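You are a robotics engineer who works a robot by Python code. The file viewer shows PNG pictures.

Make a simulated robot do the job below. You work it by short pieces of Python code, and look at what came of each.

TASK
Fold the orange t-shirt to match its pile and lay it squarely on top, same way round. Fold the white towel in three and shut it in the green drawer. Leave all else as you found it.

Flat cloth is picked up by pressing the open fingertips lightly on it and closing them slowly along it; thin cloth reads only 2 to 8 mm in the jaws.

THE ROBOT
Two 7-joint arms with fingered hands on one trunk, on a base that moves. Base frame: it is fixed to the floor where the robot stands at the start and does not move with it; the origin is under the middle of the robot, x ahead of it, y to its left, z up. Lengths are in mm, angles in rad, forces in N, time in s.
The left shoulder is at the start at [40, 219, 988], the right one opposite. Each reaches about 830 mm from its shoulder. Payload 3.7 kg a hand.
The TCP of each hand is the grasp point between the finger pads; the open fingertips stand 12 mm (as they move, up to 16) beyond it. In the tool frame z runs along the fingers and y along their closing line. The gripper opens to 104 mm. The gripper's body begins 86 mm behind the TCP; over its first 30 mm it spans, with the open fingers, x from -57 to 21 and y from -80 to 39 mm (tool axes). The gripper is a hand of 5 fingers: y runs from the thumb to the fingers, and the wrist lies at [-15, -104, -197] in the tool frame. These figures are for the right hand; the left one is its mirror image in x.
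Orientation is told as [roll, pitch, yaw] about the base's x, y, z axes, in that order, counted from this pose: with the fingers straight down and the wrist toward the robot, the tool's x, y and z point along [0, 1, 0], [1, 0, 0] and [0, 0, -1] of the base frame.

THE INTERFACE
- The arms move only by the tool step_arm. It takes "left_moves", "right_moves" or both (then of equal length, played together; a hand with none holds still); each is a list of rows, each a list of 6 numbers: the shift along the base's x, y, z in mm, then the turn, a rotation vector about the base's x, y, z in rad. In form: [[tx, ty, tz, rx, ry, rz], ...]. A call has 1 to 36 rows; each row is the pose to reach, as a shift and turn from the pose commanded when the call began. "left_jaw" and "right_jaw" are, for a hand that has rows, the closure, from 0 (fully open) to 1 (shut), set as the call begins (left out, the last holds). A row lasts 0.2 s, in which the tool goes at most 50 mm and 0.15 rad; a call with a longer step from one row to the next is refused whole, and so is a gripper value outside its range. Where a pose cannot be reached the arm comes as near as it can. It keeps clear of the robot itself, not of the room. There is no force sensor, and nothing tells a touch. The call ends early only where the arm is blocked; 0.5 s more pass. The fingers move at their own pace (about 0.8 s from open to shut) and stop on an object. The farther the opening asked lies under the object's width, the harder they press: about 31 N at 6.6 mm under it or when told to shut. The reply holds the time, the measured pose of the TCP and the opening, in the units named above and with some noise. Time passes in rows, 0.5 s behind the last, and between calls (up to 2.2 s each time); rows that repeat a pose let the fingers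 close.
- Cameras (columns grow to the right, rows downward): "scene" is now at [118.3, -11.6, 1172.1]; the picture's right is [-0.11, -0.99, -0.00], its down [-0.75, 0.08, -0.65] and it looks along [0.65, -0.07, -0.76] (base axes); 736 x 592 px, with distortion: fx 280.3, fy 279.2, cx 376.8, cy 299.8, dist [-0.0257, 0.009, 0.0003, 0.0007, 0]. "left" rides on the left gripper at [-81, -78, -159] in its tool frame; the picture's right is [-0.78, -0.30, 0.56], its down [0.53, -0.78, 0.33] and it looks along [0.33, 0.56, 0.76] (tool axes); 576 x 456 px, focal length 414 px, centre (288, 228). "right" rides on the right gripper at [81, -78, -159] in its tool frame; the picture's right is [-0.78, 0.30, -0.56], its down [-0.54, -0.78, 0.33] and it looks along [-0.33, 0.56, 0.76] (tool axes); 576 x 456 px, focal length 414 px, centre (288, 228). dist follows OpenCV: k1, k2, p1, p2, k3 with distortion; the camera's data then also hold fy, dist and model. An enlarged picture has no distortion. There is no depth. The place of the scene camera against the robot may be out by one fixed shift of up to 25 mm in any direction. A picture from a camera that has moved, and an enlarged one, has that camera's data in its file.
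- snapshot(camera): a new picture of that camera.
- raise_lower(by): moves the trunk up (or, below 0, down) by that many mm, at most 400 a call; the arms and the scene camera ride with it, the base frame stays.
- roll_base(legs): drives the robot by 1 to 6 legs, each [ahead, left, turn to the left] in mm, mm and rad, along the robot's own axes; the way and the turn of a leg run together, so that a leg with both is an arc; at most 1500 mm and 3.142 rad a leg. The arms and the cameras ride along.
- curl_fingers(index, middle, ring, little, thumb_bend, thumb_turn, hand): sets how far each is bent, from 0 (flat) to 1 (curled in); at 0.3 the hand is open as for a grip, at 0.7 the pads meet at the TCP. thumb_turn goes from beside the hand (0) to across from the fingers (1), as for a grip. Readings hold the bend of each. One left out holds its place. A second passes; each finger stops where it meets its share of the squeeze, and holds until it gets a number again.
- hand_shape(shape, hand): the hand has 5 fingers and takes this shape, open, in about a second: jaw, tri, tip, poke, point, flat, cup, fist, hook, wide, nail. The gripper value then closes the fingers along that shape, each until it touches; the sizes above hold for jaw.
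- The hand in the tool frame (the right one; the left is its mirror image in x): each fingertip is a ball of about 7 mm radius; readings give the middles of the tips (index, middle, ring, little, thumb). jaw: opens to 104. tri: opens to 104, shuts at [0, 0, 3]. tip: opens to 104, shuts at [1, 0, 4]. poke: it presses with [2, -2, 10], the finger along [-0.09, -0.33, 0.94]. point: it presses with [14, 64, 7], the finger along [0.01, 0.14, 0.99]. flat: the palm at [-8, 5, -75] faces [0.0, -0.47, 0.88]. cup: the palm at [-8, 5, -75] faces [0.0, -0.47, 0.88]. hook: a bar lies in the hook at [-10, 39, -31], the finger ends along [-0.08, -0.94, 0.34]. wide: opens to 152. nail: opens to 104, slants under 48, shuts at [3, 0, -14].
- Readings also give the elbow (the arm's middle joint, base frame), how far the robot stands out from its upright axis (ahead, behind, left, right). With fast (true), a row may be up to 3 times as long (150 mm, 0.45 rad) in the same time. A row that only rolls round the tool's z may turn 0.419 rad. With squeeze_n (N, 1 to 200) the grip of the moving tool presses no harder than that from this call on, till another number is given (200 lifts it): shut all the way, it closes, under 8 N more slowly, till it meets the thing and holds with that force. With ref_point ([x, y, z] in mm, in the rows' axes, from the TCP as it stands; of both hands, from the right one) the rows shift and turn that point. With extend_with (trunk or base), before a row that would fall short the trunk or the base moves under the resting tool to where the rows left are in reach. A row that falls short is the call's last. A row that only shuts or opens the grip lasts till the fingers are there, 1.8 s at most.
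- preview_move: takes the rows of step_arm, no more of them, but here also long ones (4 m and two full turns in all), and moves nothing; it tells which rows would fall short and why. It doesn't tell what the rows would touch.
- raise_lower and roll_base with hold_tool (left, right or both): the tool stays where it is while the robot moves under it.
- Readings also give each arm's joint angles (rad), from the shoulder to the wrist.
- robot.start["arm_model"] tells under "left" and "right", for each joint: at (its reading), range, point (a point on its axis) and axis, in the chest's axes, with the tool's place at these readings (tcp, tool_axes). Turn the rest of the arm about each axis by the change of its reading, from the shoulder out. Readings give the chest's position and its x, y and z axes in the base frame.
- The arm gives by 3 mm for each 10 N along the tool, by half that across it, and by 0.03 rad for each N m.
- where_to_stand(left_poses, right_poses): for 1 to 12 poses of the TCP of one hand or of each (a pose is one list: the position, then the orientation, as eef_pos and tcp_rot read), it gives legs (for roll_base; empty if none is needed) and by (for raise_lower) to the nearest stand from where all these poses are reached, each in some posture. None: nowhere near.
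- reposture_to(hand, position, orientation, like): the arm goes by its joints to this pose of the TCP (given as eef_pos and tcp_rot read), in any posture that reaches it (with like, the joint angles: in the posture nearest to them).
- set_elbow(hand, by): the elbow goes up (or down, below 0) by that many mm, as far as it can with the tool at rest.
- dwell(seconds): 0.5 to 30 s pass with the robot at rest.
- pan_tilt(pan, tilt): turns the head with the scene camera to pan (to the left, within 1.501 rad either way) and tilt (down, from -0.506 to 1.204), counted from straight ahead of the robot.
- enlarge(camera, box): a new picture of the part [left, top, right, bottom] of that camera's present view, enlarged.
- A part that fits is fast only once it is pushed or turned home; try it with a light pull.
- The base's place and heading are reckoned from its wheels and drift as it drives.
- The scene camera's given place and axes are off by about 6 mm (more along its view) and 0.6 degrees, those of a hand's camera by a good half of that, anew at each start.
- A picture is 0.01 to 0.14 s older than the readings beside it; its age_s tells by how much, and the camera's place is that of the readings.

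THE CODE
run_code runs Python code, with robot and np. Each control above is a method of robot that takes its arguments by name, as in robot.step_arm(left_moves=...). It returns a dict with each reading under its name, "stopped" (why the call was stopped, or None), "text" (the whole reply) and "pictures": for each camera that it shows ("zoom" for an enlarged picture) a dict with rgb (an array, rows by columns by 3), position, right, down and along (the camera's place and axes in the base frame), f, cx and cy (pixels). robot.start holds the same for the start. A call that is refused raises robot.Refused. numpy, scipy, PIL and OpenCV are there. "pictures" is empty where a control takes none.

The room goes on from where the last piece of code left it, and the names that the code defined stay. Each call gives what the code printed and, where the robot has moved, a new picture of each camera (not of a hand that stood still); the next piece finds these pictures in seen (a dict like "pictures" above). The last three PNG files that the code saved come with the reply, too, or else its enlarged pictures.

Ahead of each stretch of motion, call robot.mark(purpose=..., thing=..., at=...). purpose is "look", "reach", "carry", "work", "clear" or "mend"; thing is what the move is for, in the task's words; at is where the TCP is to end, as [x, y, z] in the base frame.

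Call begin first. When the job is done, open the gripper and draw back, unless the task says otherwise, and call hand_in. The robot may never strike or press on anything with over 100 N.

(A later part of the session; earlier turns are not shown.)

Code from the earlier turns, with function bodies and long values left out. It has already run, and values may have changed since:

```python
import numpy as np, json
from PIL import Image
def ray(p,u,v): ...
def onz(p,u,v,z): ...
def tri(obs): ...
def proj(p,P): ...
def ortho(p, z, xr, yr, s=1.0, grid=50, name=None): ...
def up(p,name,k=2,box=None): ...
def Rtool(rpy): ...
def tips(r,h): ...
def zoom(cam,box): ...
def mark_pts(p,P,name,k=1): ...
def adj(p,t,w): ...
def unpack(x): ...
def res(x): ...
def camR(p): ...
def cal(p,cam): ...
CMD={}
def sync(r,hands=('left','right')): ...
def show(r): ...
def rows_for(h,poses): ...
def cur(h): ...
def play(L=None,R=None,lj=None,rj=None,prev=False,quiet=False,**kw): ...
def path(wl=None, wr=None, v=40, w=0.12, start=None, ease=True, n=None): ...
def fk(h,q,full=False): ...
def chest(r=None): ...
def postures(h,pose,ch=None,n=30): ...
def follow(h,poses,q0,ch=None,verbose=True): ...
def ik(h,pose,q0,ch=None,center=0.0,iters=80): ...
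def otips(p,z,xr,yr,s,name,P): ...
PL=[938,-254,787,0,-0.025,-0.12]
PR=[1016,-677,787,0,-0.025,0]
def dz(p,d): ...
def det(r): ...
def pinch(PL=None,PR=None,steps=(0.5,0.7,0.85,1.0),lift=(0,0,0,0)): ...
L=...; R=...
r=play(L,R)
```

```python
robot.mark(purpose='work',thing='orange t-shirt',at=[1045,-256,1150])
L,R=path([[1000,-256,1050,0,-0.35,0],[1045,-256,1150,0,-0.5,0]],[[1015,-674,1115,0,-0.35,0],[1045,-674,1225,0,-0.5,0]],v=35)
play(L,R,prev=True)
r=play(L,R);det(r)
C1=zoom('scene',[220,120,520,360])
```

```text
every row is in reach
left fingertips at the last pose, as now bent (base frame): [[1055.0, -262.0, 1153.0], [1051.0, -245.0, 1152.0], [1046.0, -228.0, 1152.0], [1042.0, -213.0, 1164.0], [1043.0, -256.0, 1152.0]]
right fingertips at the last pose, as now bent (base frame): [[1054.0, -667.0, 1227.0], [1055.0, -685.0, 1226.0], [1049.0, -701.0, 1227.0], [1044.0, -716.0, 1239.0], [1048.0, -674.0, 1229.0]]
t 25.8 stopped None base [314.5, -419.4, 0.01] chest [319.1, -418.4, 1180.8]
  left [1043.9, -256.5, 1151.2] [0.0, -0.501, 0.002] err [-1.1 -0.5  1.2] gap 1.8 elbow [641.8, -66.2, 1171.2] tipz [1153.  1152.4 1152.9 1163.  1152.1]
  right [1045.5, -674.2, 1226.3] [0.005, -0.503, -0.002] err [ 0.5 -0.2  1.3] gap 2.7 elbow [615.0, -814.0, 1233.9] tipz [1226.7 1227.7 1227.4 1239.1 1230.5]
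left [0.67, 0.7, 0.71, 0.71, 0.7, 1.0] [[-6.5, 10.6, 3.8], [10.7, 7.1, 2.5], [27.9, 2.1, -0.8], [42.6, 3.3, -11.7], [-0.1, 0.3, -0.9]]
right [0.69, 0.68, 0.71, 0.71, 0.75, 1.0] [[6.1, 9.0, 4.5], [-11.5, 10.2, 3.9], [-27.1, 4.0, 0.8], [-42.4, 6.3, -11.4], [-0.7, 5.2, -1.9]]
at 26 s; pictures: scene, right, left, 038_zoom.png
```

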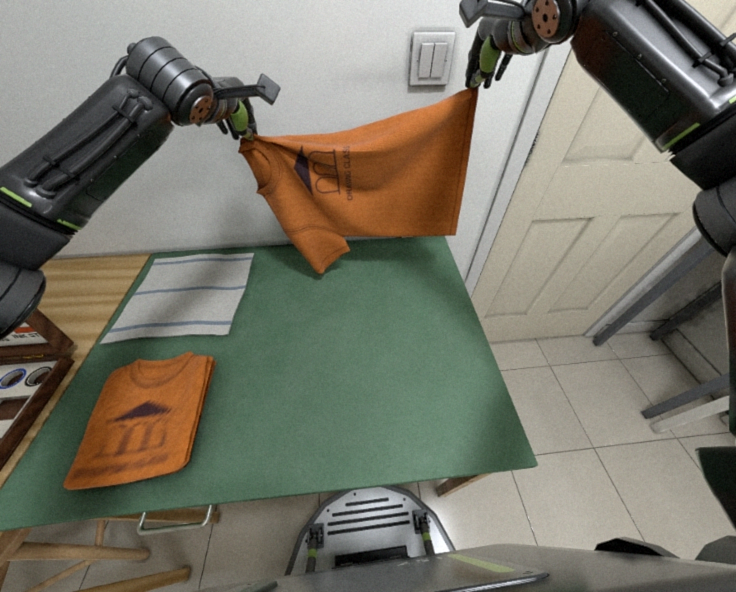

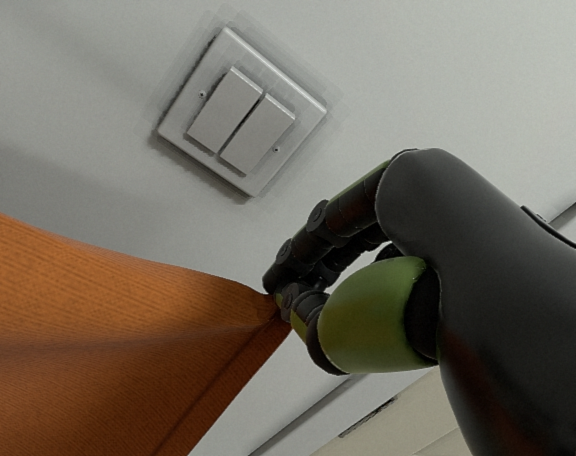

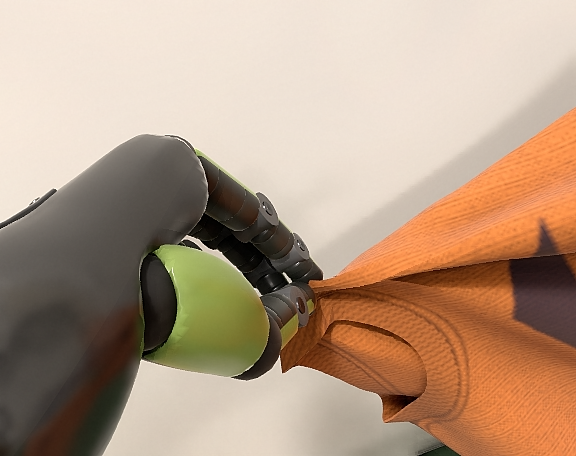

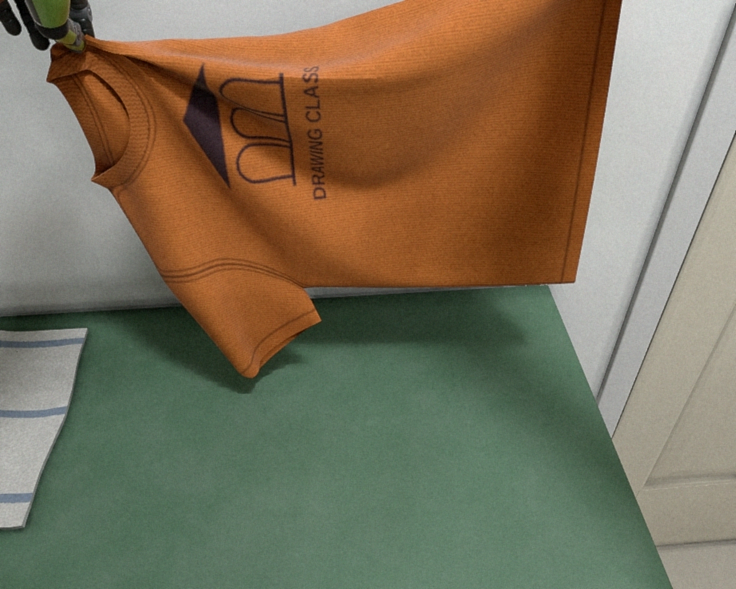

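```python
def onx(p,u,v,x):
    o,d=ray(p,u,v);return o+d*(x-o[0])/d[0]
c1=cal(C1,'scene')
for n,u,v in[('sleeve tip',252,377),('sleeve low',321,321),('armpit',304,286),('hem',576,283),('collarN',91,180),('collarF',47,80),('grip',85,42),('apex',183,120),('roof lo',230,190),('roof hi',203,62)]:
    print(n,onx(c1,u,v,1045).round(),onx(c1,u,v,1020).round())
print(onz(c1,245,393,779))
print(tri([(c1,91,180),(cal(seen['left'],'left'),383,423)]),tri([(c1,47,80),(cal(seen['left'],'left'),282,373)]))
```

```text
sleeve tip [1045. -337.  768.] [1020. -341.  792.]
sleeve low [1045. -428.  850.] [1020. -428.  871.]
armpit [1045. -413.  900.] [1020. -414.  919.]
hem [1045. -722.  881.] [1020. -710.  901.]
collarN [1045. -229. 1035.] [1020. -237. 1048.]
collarF [1045. -222. 1123.] [1020. -231. 1133.]
grip [1045. -262. 1150.] [1020. -269. 1159.]
apex [1045. -324. 1085.] [1020. -328. 1097.]
roof lo [1045. -353. 1018.] [1020. -356. 1032.]
roof hi [1045. -350. 1132.] [1020. -354. 1141.]
[1007.403 -330.839  779.   ]
(array([1060. , -223.7, 1026.4]), [np.float64(0.0), np.float64(0.0)]) (array([1032.2, -226.4, 1128.1]), [np.float64(0.5), np.float64(0.5)])
at 26 s; pictures: none, as the robot has not moved
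```

```python
robot.mark(purpose='work',thing='orange t-shirt',at=[665,-255,800])
wl=[[1015,-255,1128,0,-0.48,0],[960,-255,1095,0,-0.42,0],[880,-255,1018,0,-0.35,0]]
wr=[[1015,-678,1200,0,-0.48,0],[960,-678,1165,0,-0.42,0],[880,-679,1085,0,-0.35,0]]
L,R=path(wl,wr,v=28)
wl2=[[760,-255,890,0,-0.3,0],[695,-255,825,0,-0.4,-0.1],[668,-255,803,0,-0.5,-0.15],[665,-255,800,0,-0.5,-0.15]]
wr2=[[760,-679,955,0,-0.2,0.1],[680,-679,875,0,-0.15,0.3],[628,-679,828,0,-0.15,0.4],[665,-679,803,0,0,0.3]]
L2,R2=path(wl2,wr2,v=28,start=[L[-1],R[-1]])
play(np.vstack([L,L2]),np.vstack([R,R2]),prev=True)
r=play(L,R);det(r)
C1=zoom('scene',[220,160,520,400])
```

```text
every row is in reach
left fingertips at the last pose, as now bent (base frame): [[674.0, -262.0, 803.0], [673.0, -245.0, 802.0], [670.0, -227.0, 802.0], [668.0, -212.0, 814.0], [663.0, -255.0, 802.0]]
right fingertips at the last pose, as now bent (base frame): [[672.0, -671.0, 800.0], [678.0, -687.0, 800.0], [677.0, -704.0, 803.0], [683.0, -717.0, 816.0], [670.0, -678.0, 806.0]]
t 29.6 stopped None base [314.5, -419.4, 0.01] chest [317.4, -418.6, 1181.2]
  left [878.7, -255.7, 1019.3] [0.002, -0.351, 0.002] err [-1.3 -0.7  1.3] gap 1.8 elbow [578.0, 13.2, 1105.9] tipz [1019.4 1019.4 1020.8 1031.5 1020.2]
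  right [879.5, -679.3, 1085.4] [-0.002, -0.349, -0.005] err [-0.5 -0.3  0.4] gap 2.7 elbow [521.0, -909.1, 1180.0] tipz [1084.2 1085.2 1086.1 1098.3 1089. ]
left [0.67, 0.7, 0.71, 0.71, 0.7, 1.0] [[-6.5, 10.6, 3.8], [10.7, 7.1, 2.5], [27.9, 2.1, -0.8], [42.6, 3.3, -11.7], [-0.1, 0.3, -0.9]]
right [0.69, 0.68, 0.71, 0.71, 0.75, 1.0] [[6.1, 9.0, 4.5], [-11.5, 10.2, 3.9], [-27.1, 4.0, 0.8], [-42.4, 6.3, -11.4], [-0.7, 5.2, -1.9]]
at 30 s; pictures: scene, right, left, 042_zoom.png
```

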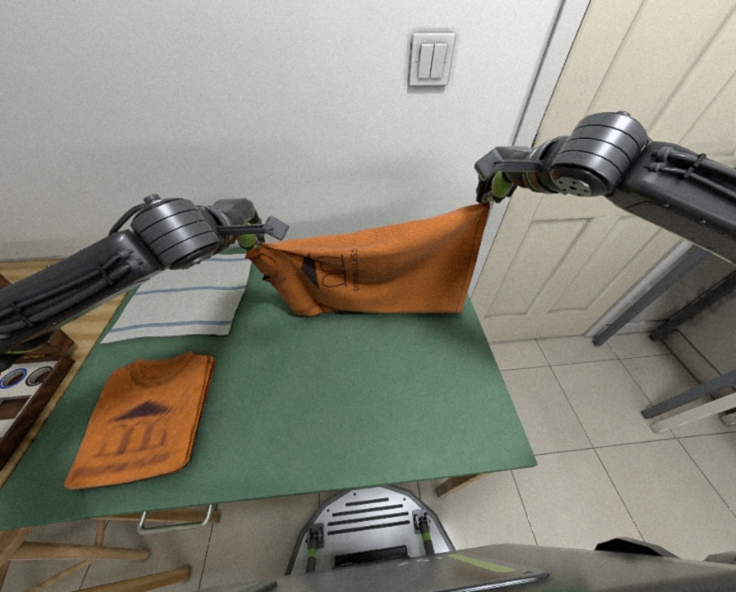

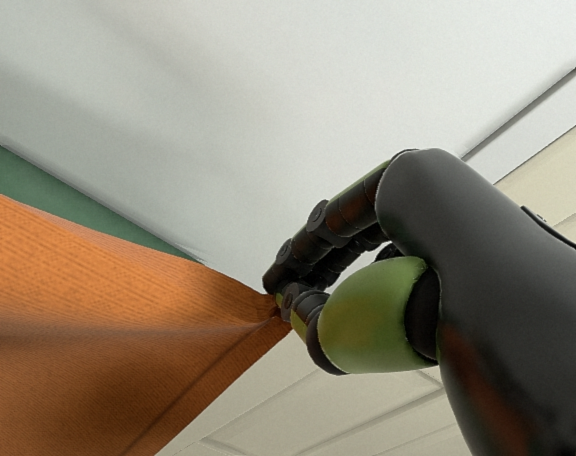

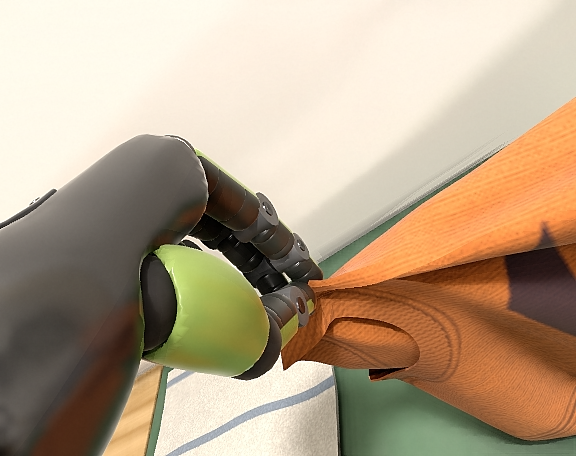

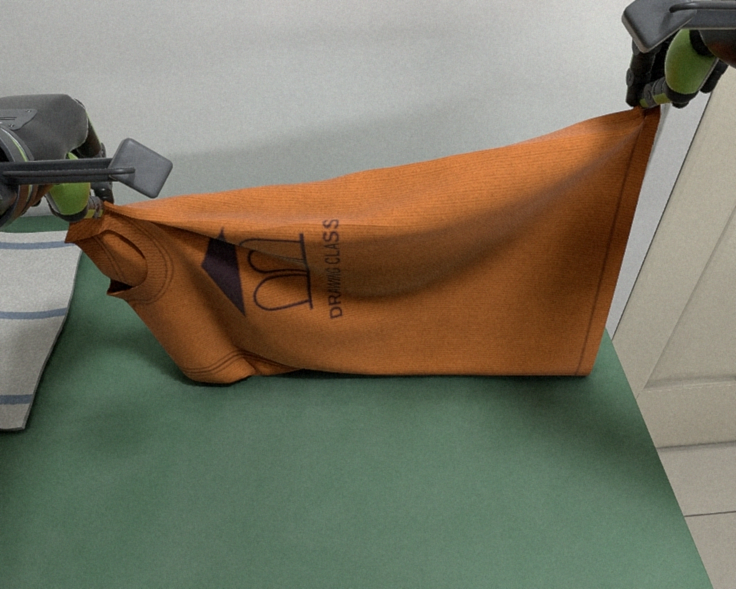

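```python
wl2=[[760,-255,905,0,-0.3,0],[690,-255,838,0,-0.42,-0.1],[652,-255,806,0,-0.5,-0.15]]
wr2=[[750,-679,965,0,-0.2,0.15],[675,-679,898,0,-0.2,0.3],[632,-679,860,0,-0.2,0.35]]
L2,R2=path(wl2,wr2,v=28)
pv=play(L2,R2,prev=True)
if 'every row' in pv['text']:
    r=play(L2,R2);det(r);print(r['left_joint angles'],r['right_joint angles'])
    C1=zoom('scene',[220,250,540,500]);Image.fromarray(C1['rgb']).save('a.png')
    ortho(cal(C1,'scene'),782,(520,1100),(-780,-130),s=1.4,name='o.png')
```

```text
every row is in reach
left fingertips at the last pose, as now bent (base frame): [[661.0, -262.0, 809.0], [660.0, -245.0, 808.0], [657.0, -227.0, 808.0], [655.0, -212.0, 820.0], [650.0, -255.0, 808.0]]
right fingertips at the last pose, as now bent (base frame): [[639.0, -670.0, 858.0], [646.0, -686.0, 859.0], [645.0, -703.0, 860.0], [650.0, -717.0, 874.0], [636.0, -677.0, 864.0]]
t 35.1 stopped None base [314.5, -419.4, 0.01] chest [314.9, -418.4, 1182.2]
  left [651.0, -254.8, 807.4] [0.003, -0.499, -0.155] err [-1.   0.2  1.4] gap 1.8 elbow [430.0, 64.9, 1022.0] tipz [809.1 808.6 809.2 819.4 807.6]
  right [632.5, -679.4, 860.4] [0.002, -0.199, 0.342] err [ 0.5 -0.4  0.4] gap 2.9 elbow [362.0, -954.0, 1176.0] tipz [857.8 858.6 860.4 872.7 863.2]
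left [0.67, 0.7, 0.71, 0.71, 0.7, 1.0] [[-6.5, 10.6, 3.8], [10.7, 7.1, 2.5], [27.9, 2.1, -0.8], [42.6, 3.3, -11.7], [0.5, 0.0, -0.2]]
right [0.69, 0.68, 0.71, 0.71, 0.76, 1.0] [[6.1, 9.0, 4.5], [-11.5, 10.2, 3.9], [-27.1, 4.0, 0.8], [-42.4, 6.3, -11.4], [-0.9, 5.2, -1.8]]
[0.459, 1.035, -1.6, 2.334, -0.754, -1.232, 1.7] [0.956, 1.613, -1.744, 2.491, -0.049, -0.628, 1.368]
at 35 s; pictures: scene, right, left, a.png, o.png
```

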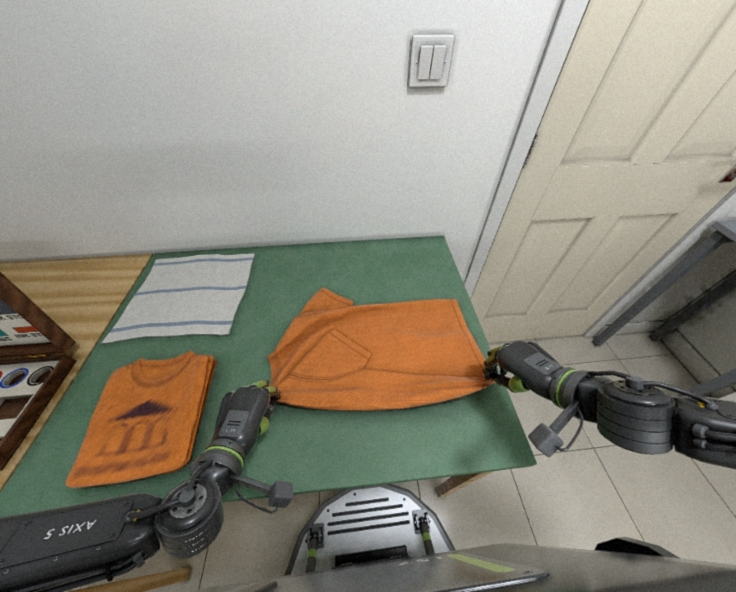

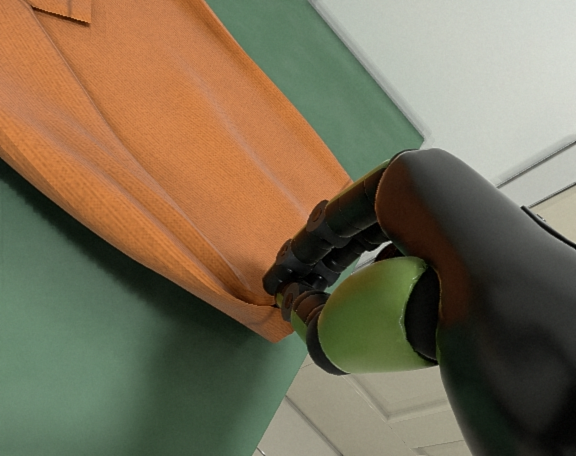

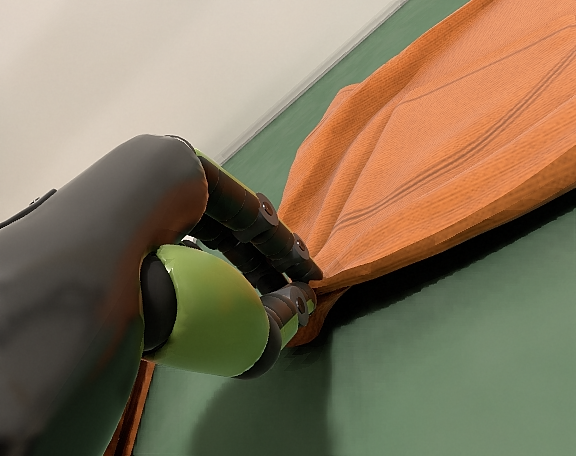

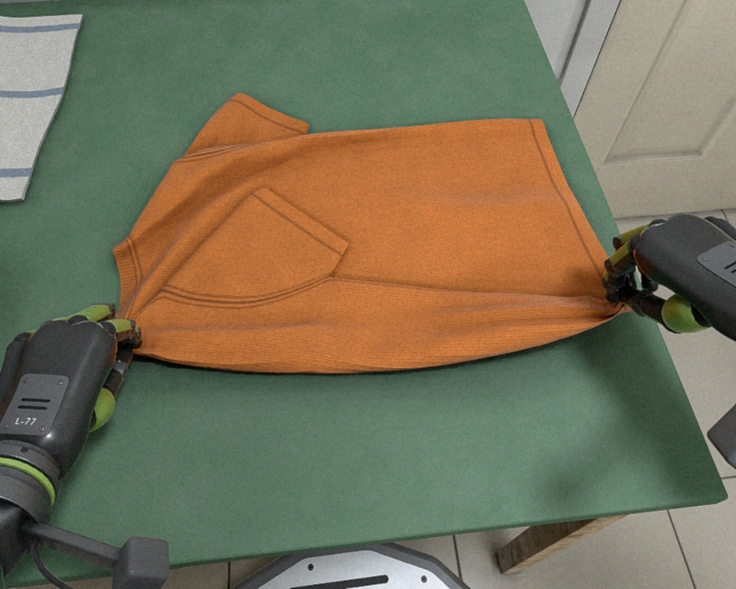

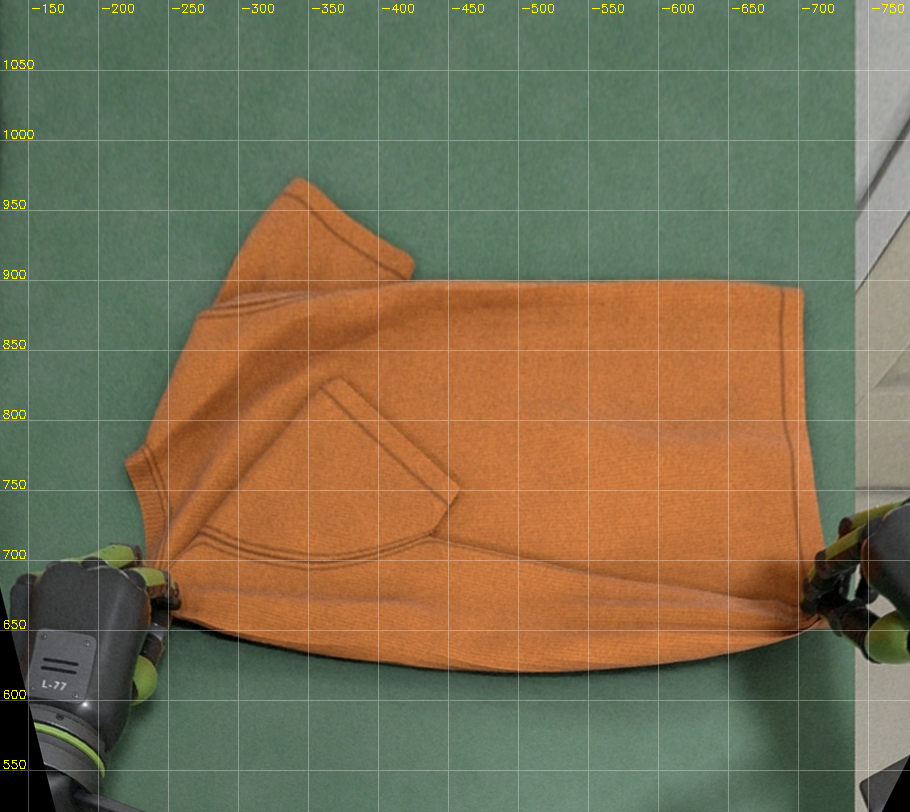

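```python
robot.mark(purpose='work',thing='orange t-shirt',at=[668,-678,801])
L,R=path([[648,-254,804,0,-0.5,-0.15],[644,-253,803,0,-0.5,-0.15]],[[650,-679,826,0,-0.12,0.28],[668,-678,801,0,0,0.15]],v=22)
r=play(L,R,quiet=True)
robot.mark(purpose='clear',thing='orange t-shirt',at=[640,-254,860])
r=play([cur('left')],[cur('right')],lj=0.62,rj=0.62);det(r)
L,R=path([[622,-253,812,0,-0.5,-0.15],[625,-258,850,0,-0.45,-0.15],[720,-290,885,0,-0.25,-0.1]],[[690,-678,810,0,0,0.12],[720,-678,845,0,0,0.1],[790,-678,870,0,0,0.05]],v=30)
pv=play(L,R,prev=True)
if 'every row' in pv['text']:
    r=play(L,R)
    C1=zoom('scene',[220,250,540,500]);Image.fromarray(C1['rgb']).save('a.png')
    ortho(cal(C1,'scene'),782,(520,1100),(-780,-130),s=1.4,name='o.png')
```

```text
t 38.0 stopped None base [314.5, -419.4, 0.01] chest [315.2, -418.2, 1182.1]
  left [643.2, -253.4, 804.3] [0.003, -0.499, -0.155] err [-0.8 -0.4  1.3] gap 40.3 elbow [428.9, 66.0, 1022.9] tipz [814.3 814.1 816.1 828.6 788.1]
  right [668.5, -678.1, 801.4] [-0.004, 0.0, 0.15] err [ 0.5 -0.1  0.4] gap 40.0 elbow [440.9, -937.8, 1129.0] tipz [797.1 797.7 801.3 813.6 797.8]
left [0.54, 0.55, 0.55, 0.55, 0.55, 1.0] [[-6.6, 27.5, 3.6], [11.3, 26.4, 3.3], [27.8, 26.7, 1.2], [41.6, 28.2, -12.2], [-0.3, -29.0, 2.6]]
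right [0.55, 0.55, 0.55, 0.55, 0.55, 1.0] [[5.6, 26.5, 4.3], [-10.9, 27.3, 3.7], [-27.5, 27.2, 0.2], [-42.1, 29.0, -12.0], [-0.2, -28.1, 3.6]]
left hand would fall short: row 3, 4, 5, 6 (row 3: joint 4 at its end (1 is at the shoulder); short by 4.0 mm and 0.0 rad; another posture of the arm reaches the last pose; with extend_with the robot looks for a place from which the rows are in reach)
left fingertips at the last pose, as now bent (base frame): [[745.0, -299.0, 889.0], [747.0, -282.0, 889.0], [748.0, -265.0, 892.0], [748.0, -251.0, 905.0], [693.0, -287.0, 876.0]]
right fingertips at the last pose, as now bent (base frame): [[817.0, -671.0, 867.0], [818.0, -688.0, 867.0], [818.0, -704.0, 871.0], [821.0, -719.0, 883.0], [762.0, -679.0, 868.0]]
at 38 s; pictures: scene, right, left
```

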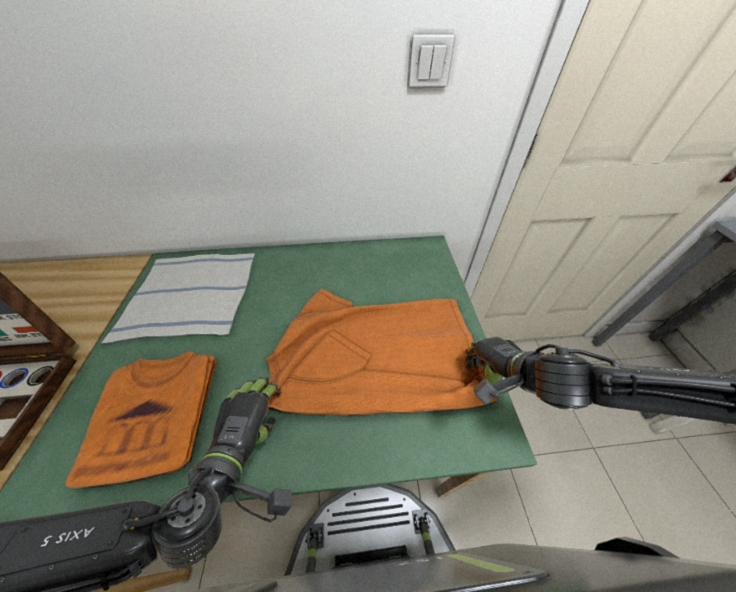

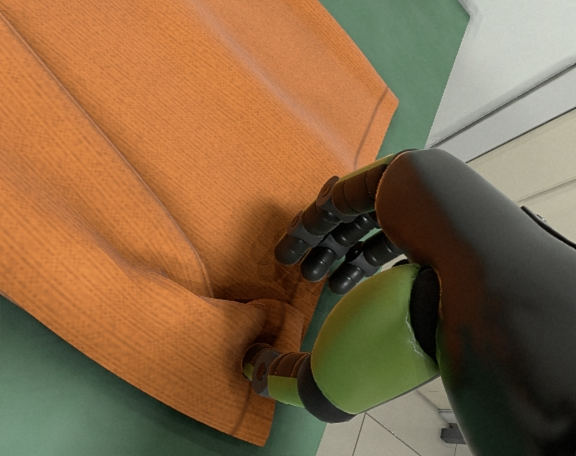

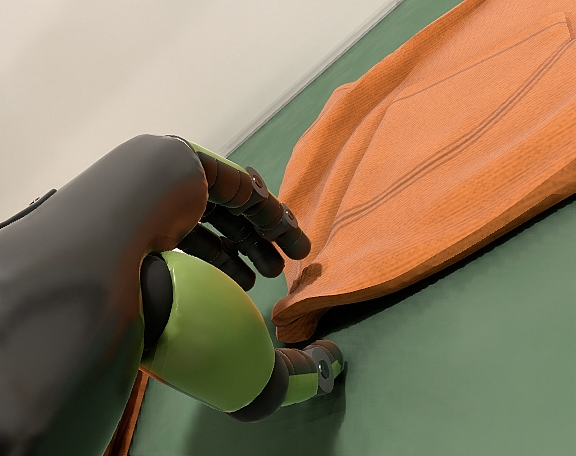

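```python
D1=zoom('right',[170,240,390,450]);D2=zoom('left',[230,220,410,380]);D3=zoom('scene',[420,320,530,420])
```

```text
at 38 s; pictures: 052_zoom.png, 053_zoom.png, 054_zoom.png
```

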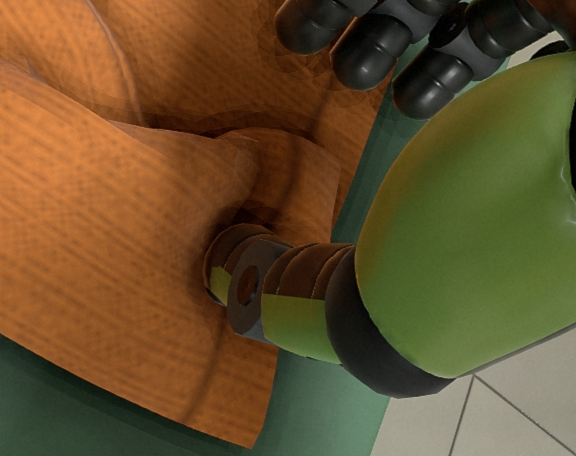

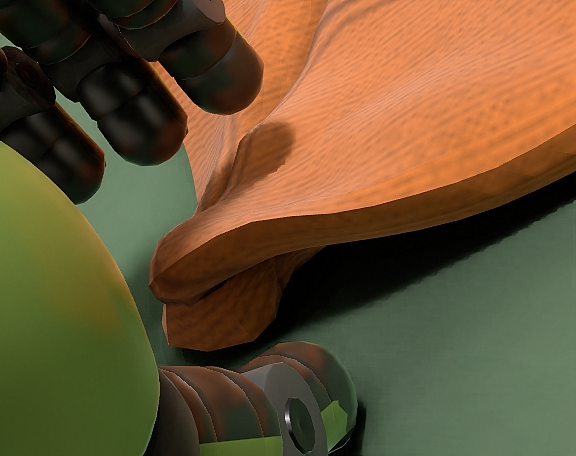

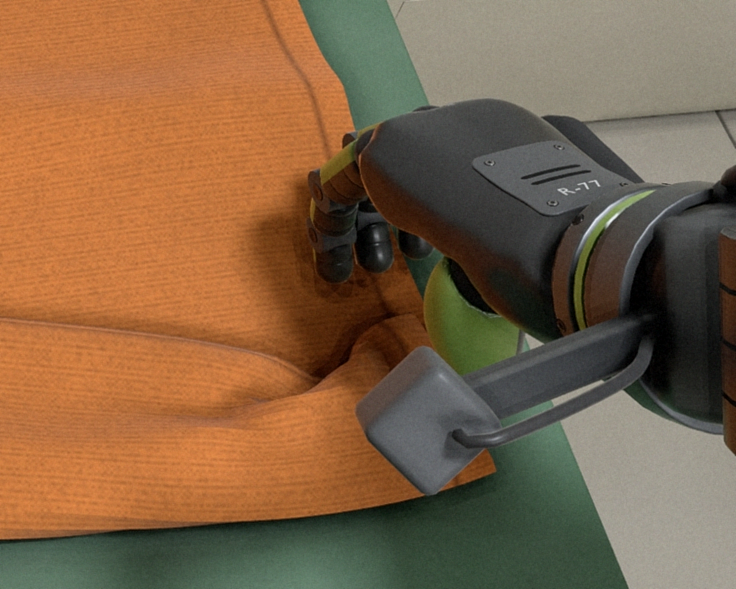

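```python
robot.mark(purpose='reach',thing='orange t-shirt',at=[950,-340,860])
L,R=path([[648,-250,835,0,-0.42,-0.15],[720,-265,880,0,-0.2,-0.1],[930,-325,865,0,-0.025,0]],[[672,-680,828,0,0,0.15],[730,-682,865,0,0,0.1],[875,-680,860,0,-0.025,0]],v=40)
pv=play(L,R,prev=True)
if 'every row' in pv['text']:
    r=play(L,R)
    C1=zoom('scene',[220,250,540,500]);Image.fromarray(C1['rgb']).save('a.png')
    ortho(cal(C1,'scene'),782,(520,1100),(-780,-130),s=1.4,name='o.png')
```

```text
every row is in reach
left fingertips at the last pose, as now bent (base frame): [[956.0, -331.0, 863.0], [956.0, -314.0, 863.0], [956.0, -297.0, 866.0], [958.0, -283.0, 879.0], [901.0, -325.0, 863.0]]
right fingertips at the last pose, as now bent (base frame): [[902.0, -674.0, 857.0], [902.0, -691.0, 857.0], [902.0, -707.0, 861.0], [904.0, -722.0, 873.0], [847.0, -680.0, 857.0]]
t 41.1 stopped None base [314.5, -419.4, 0.01] chest [318.3, -418.6, 1181.6]
  left [929.0, -325.2, 866.0] [0.005, -0.026, -0.002] err [-1.  -0.2  1. ] gap 41.0 elbow [626.0, -87.1, 1062.8] tipz [863.1 863.4 865.6 879.1 862.6]
  right [875.9, -680.3, 860.3] [-0.002, -0.023, 0.0] err [ 0.9 -0.3  0.3] gap 40.0 elbow [550.1, -883.1, 1129.1] tipz [856.6 857.3 860.8 873.1 856.1]
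at 41 s; pictures: scene, right, left, a.png, o.png
```

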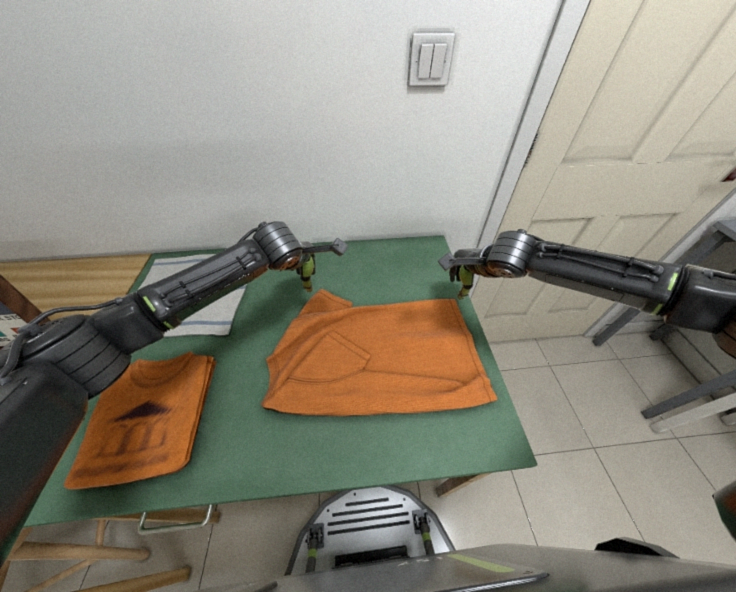

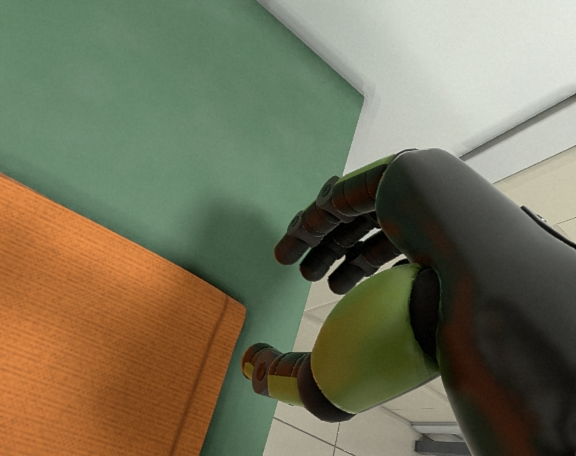

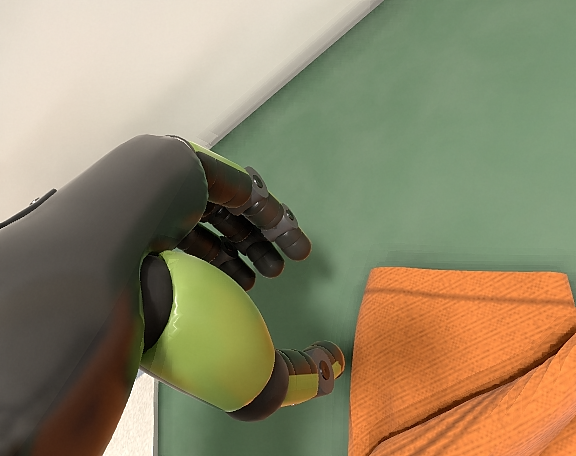

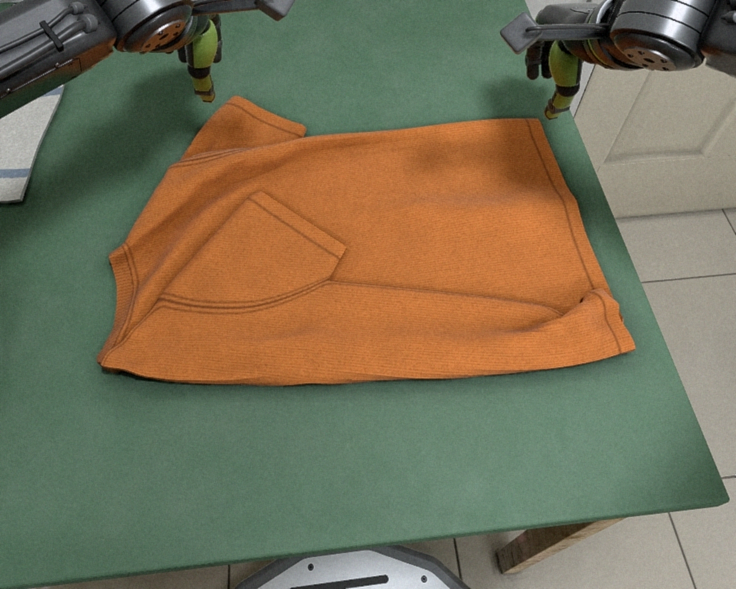

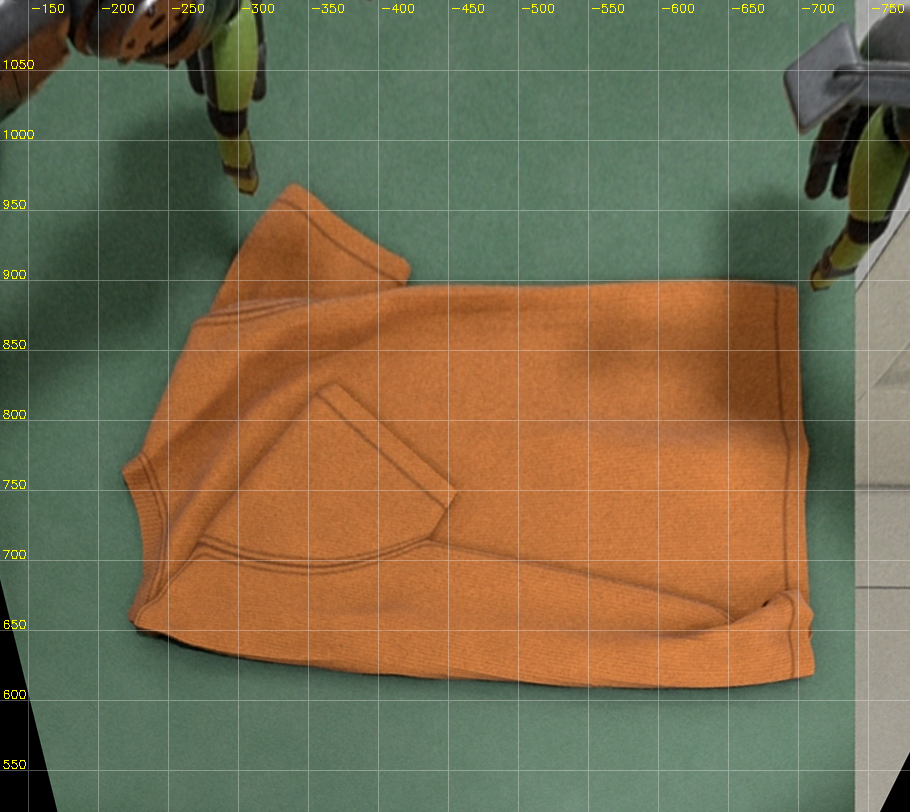

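```python
robot.mark(purpose='work',thing='orange t-shirt',at=[690,-303,793])
L,_=path([[760,-318,845,0,-0.025,-0.15],[716,-318,815,0,-0.025,-0.25],[712,-317,794,0,-0.025,-0.25]],None,v=35)
r=play(L,None)
E0=dict(r['pictures'])
L,_=path([[690,-304,794,0,-0.025,-0.25]],None,v=9)
r=play(L,None)
C1=zoom('scene',[220,250,540,500]);Image.fromarray(C1['rgb']).save('a.png')
ortho(cal(C1,'scene'),782,(520,1100),(-780,-130),s=1.4,name='o.png');
```

```text
t 43.3 stopped None base [314.5, -419.4, 0.01] chest [317.3, -418.5, 1181.0]
  left [710.7, -316.9, 794.7] [0.0, -0.028, -0.248] err [-1.3  0.1  0.7] gap 41.0 elbow [535.0, 7.9, 1022.0] tipz [791.9 792.1 794.2 807.7 791.3]
  right [875.9, -680.1, 860.4] [-0.002, -0.023, 0.0] err [ 0.9 -0.1  0.4] gap 40.0 elbow [551.0, -882.0, 1127.9] tipz [856.7 857.4 860.9 873.2 856.2]
t 44.6 stopped None base [314.5, -419.4, 0.01] chest [317.1, -418.5, 1181.0]
  left [689.3, -303.8, 794.8] [0.0, -0.028, -0.248] err [-0.7  0.2  0.8] gap 39.0 elbow [519.1, 23.0, 1024.9] tipz [792.  792.2 794.3 807.8 791.5]
  right [875.8, -680.3, 860.4] [-0.002, -0.023, 0.0] err [ 0.8 -0.3  0.4] gap 40.0 elbow [551.0, -882.0, 1127.9] tipz [856.7 857.4 860.9 873.2 856.2]
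at 45 s; pictures: scene, left, a.png, o.png
```

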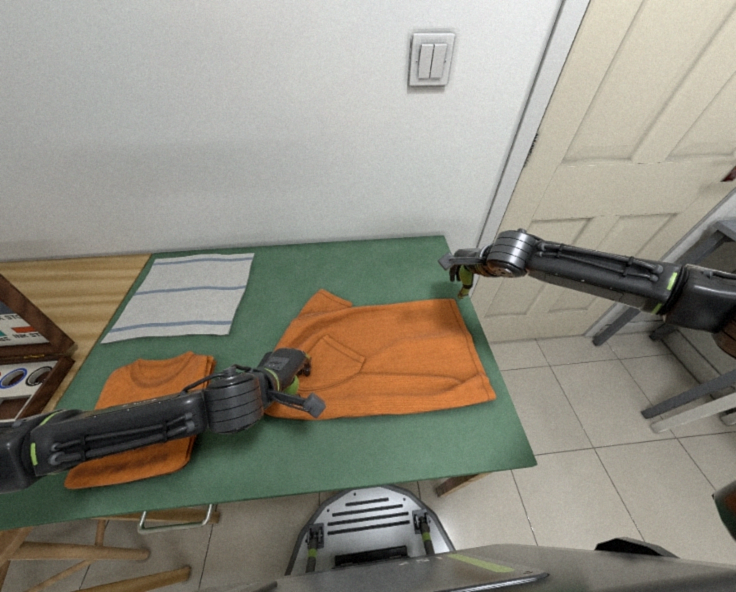

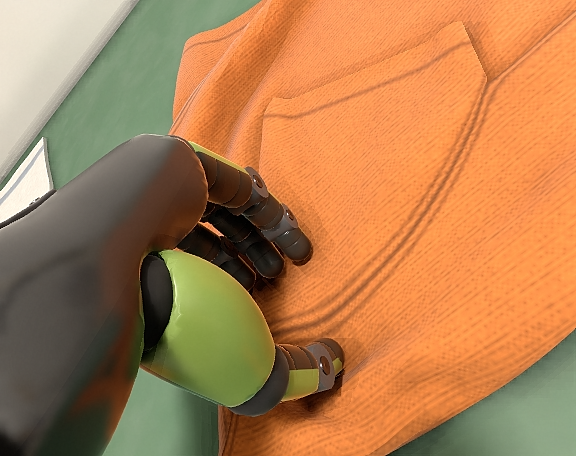

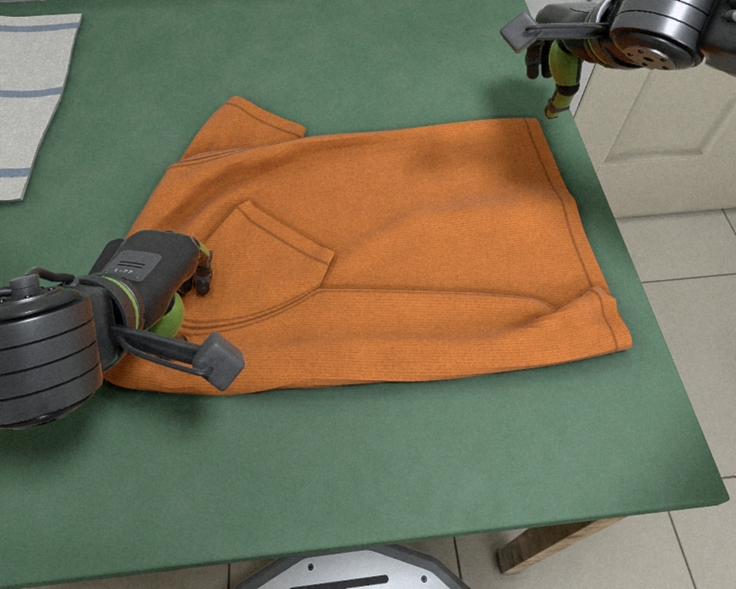

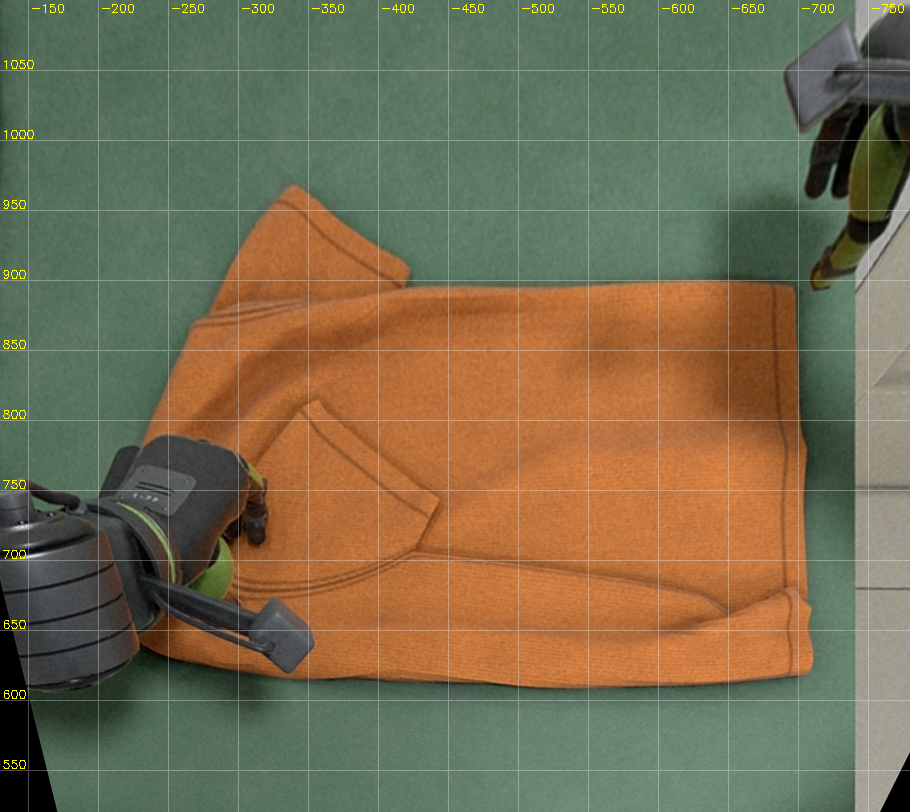

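```python
L,_=path([[677,-298,794,0,-0.025,-0.25]],None,v=9)
r=play(L,None,quiet=True)
robot.mark(purpose='reach',thing='orange t-shirt',at=[960,-343,790])
L,R=path([[680,-298,825,0,-0.025,-0.25],[800,-318,855,0,-0.025,-0.1],[950,-341,835,0,-0.025,0]],[[878,-679,855,0,-0.025,0],[884,-677,845,0,-0.025,0],[890,-675,830,0,-0.025,0]],v=40)
r=play(L,R)
C1=zoom('scene',[220,250,540,500]);Image.fromarray(C1['rgb']).save('a.png')
ortho(cal(C1,'scene'),782,(520,1100),(-780,-130),s=1.4,name='o.png');
otips(cal(seen['left'],'left') if False else cal(r['pictures']['left'],'left'),781,(820,1080),(-480,-220),2.4,'b.png',tips(r,'left'))
```

```text
t 48.5 stopped None base [314.5, -419.4, 0.01] chest [318.3, -419.0, 1181.7]
  left [948.7, -340.3, 836.9] [0.002, -0.023, 0.0] err [-1.3  0.7  1.9] gap 39.8 elbow [632.1, -115.0, 1055.0] tipz [833.9 834.2 836.4 849.8 832.8]
  right [890.0, -675.1, 830.5] [-0.002, -0.023, 0.0] err [ 0.  -0.1  0.5] gap 40.0 elbow [563.1, -869.3, 1114.0] tipz [826.8 827.5 831.  843.3 826.3]
Traceback (most recent call last):
  File "code27", line 9, in <module>
    otips(cal(seen['left'],'left') if False else cal(r['pictures']['left'],'left'),781,(820,1080),(-480,-220),2.4,'b.png',tips(r,'left'))
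                                                     ~~~~~~~~~~~~~^^^^^^^^
KeyError: 'left'
at 48 s; pictures: scene, right, left, a.png, o.png
```

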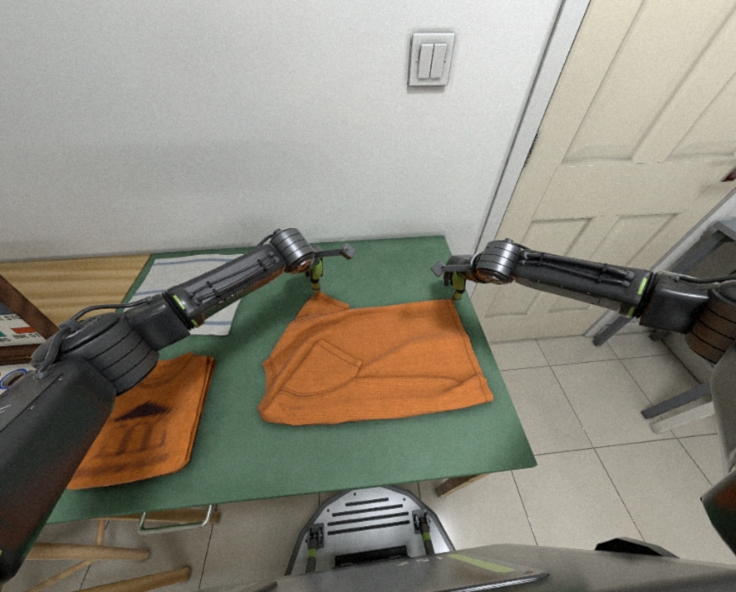

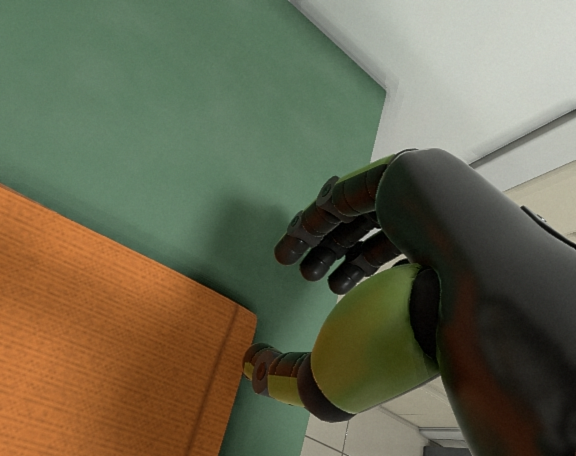

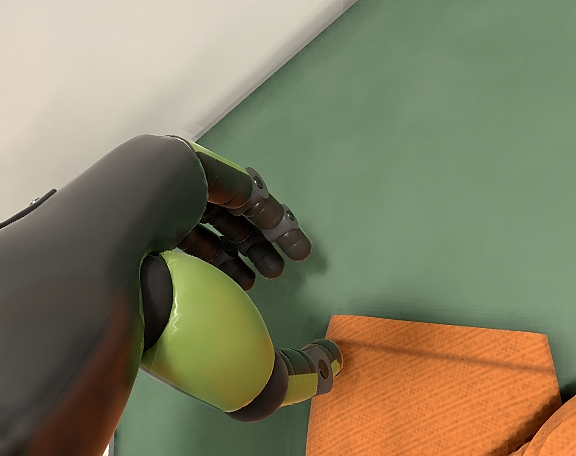

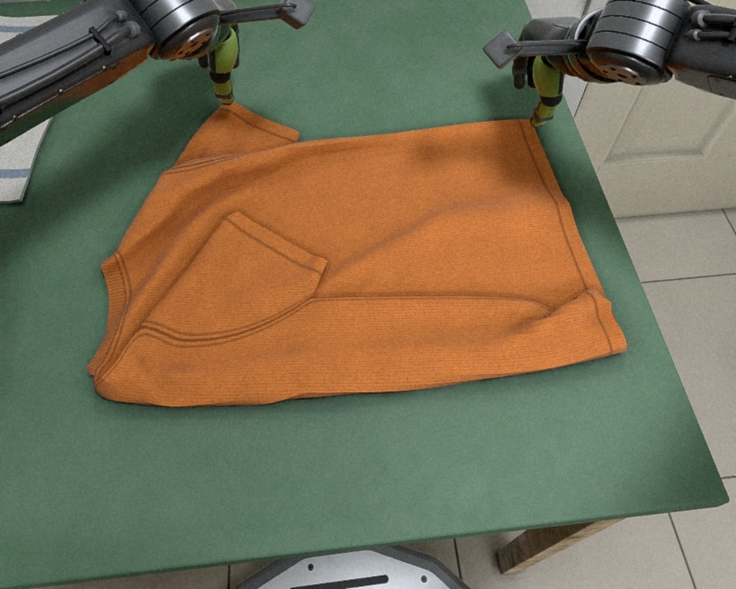

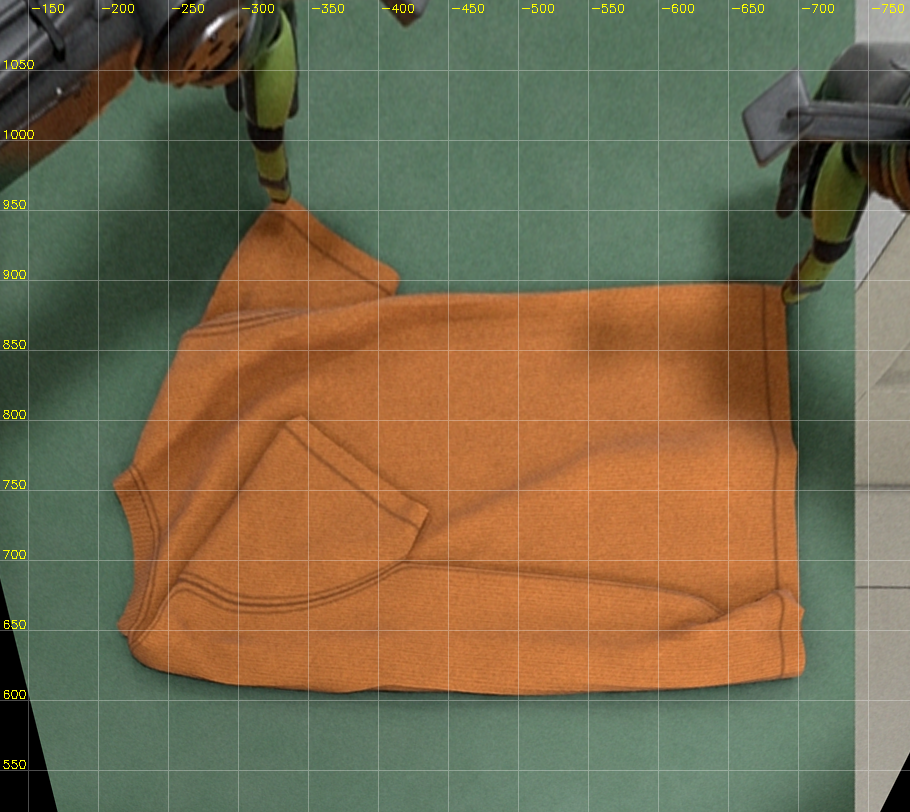

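```python
PL=[946,-339,789,0,-0.025,0];PR=[894,-668,789.5,0,-0.025,0]
robot.mark(purpose='reach',thing='orange t-shirt',at=PL[:3])
L,R=path([dz(PL,14),PL],[dz(PR,14),PR],v=18)
r=play(L,R,lj=0.48,rj=0.52)
r=pinch(PL,PR,steps=(0.66,0.8,1.0),lift=(0,0,-0.5));show(r);det(r)
def topview(z=783,box=[220,250,540,500],xr=(520,1100),yr=(-780,-130),s=1.4):
    global C1
    C1=zoom('scene',box);Image.fromarray(C1['rgb']).save('a.png')
    ortho(cal(C1,'scene'),z,xr,yr,s=s,name='o.png')
topview()
```

```text
t 49.7 stopped None base [314.5, -419.4, 0.01] chest [317.4, -418.7, 1182.7]
  left [944.3, -338.8, 790.6] [0.002, -0.023, 0.002] err [-1.7  0.2  1.6] gap 52.6 elbow [623.9, -123.2, 1035.0] tipz [787.5 788.1 790.6 803.7 787.9]
  right [894.3, -667.8, 791.7] [0.0, -0.023, 0.0] err [0.3 0.2 2.2] gap 48.5 elbow [571.0, -854.0, 1097.0] tipz [788.6 788.6 792.8 804.6 787.8]
0.66 [('left', 28.8, [-1.4, 0.3, 1.1]), ('right', 33.8, [1.3, 0.5, 2.3])]
0.8 [('left', 11.5, [-1.2, 0.1, 1.2]), ('right', 14.2, [0.2, 0.1, -0.1])]
1.0 [('left', 4.3, [-1.1, 0.4, 0.9]), ('right', 1.3, [0.3, 0.0, 0.9])]
t 53.8 stopped None base [314.5, -419.4, 0.01] chest [318.2, -418.7, 1182.7]
  left [944.9, -338.6, 789.4] [0.002, -0.023, 0.002] err [-1.1  0.4  0.9] gap 4.3 elbow [623.9, -123.2, 1035.0] tipz [787.2 787.4 790.  803.2 791.1]
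  right [894.3, -668.0, 789.9] [-0.002, -0.025, 0.0] err [0.3 0.  0.9] gap 1.3 elbow [571.1, -854.1, 1095.8] tipz [785.6 788.  788.7 802.3 789.6]
left [0.7, 0.71, 0.71, 0.71, 0.69, 1.0] [[-7.2, 6.7, 2.3], [11.0, 6.5, 2.2], [27.0, 4.5, -0.4], [43.1, 7.5, -13.5], [-1.2, -0.5, -1.7]]
right [0.7, 0.71, 0.71, 0.71, 0.68, 1.0] [[6.2, 5.0, 4.4], [-11.0, 2.7, 2.0], [-27.9, 1.8, 1.3], [-42.7, 3.5, -12.2], [0.9, -4.8, 0.2]]
at 54 s; pictures: scene, right, left, a.png, o.png
```

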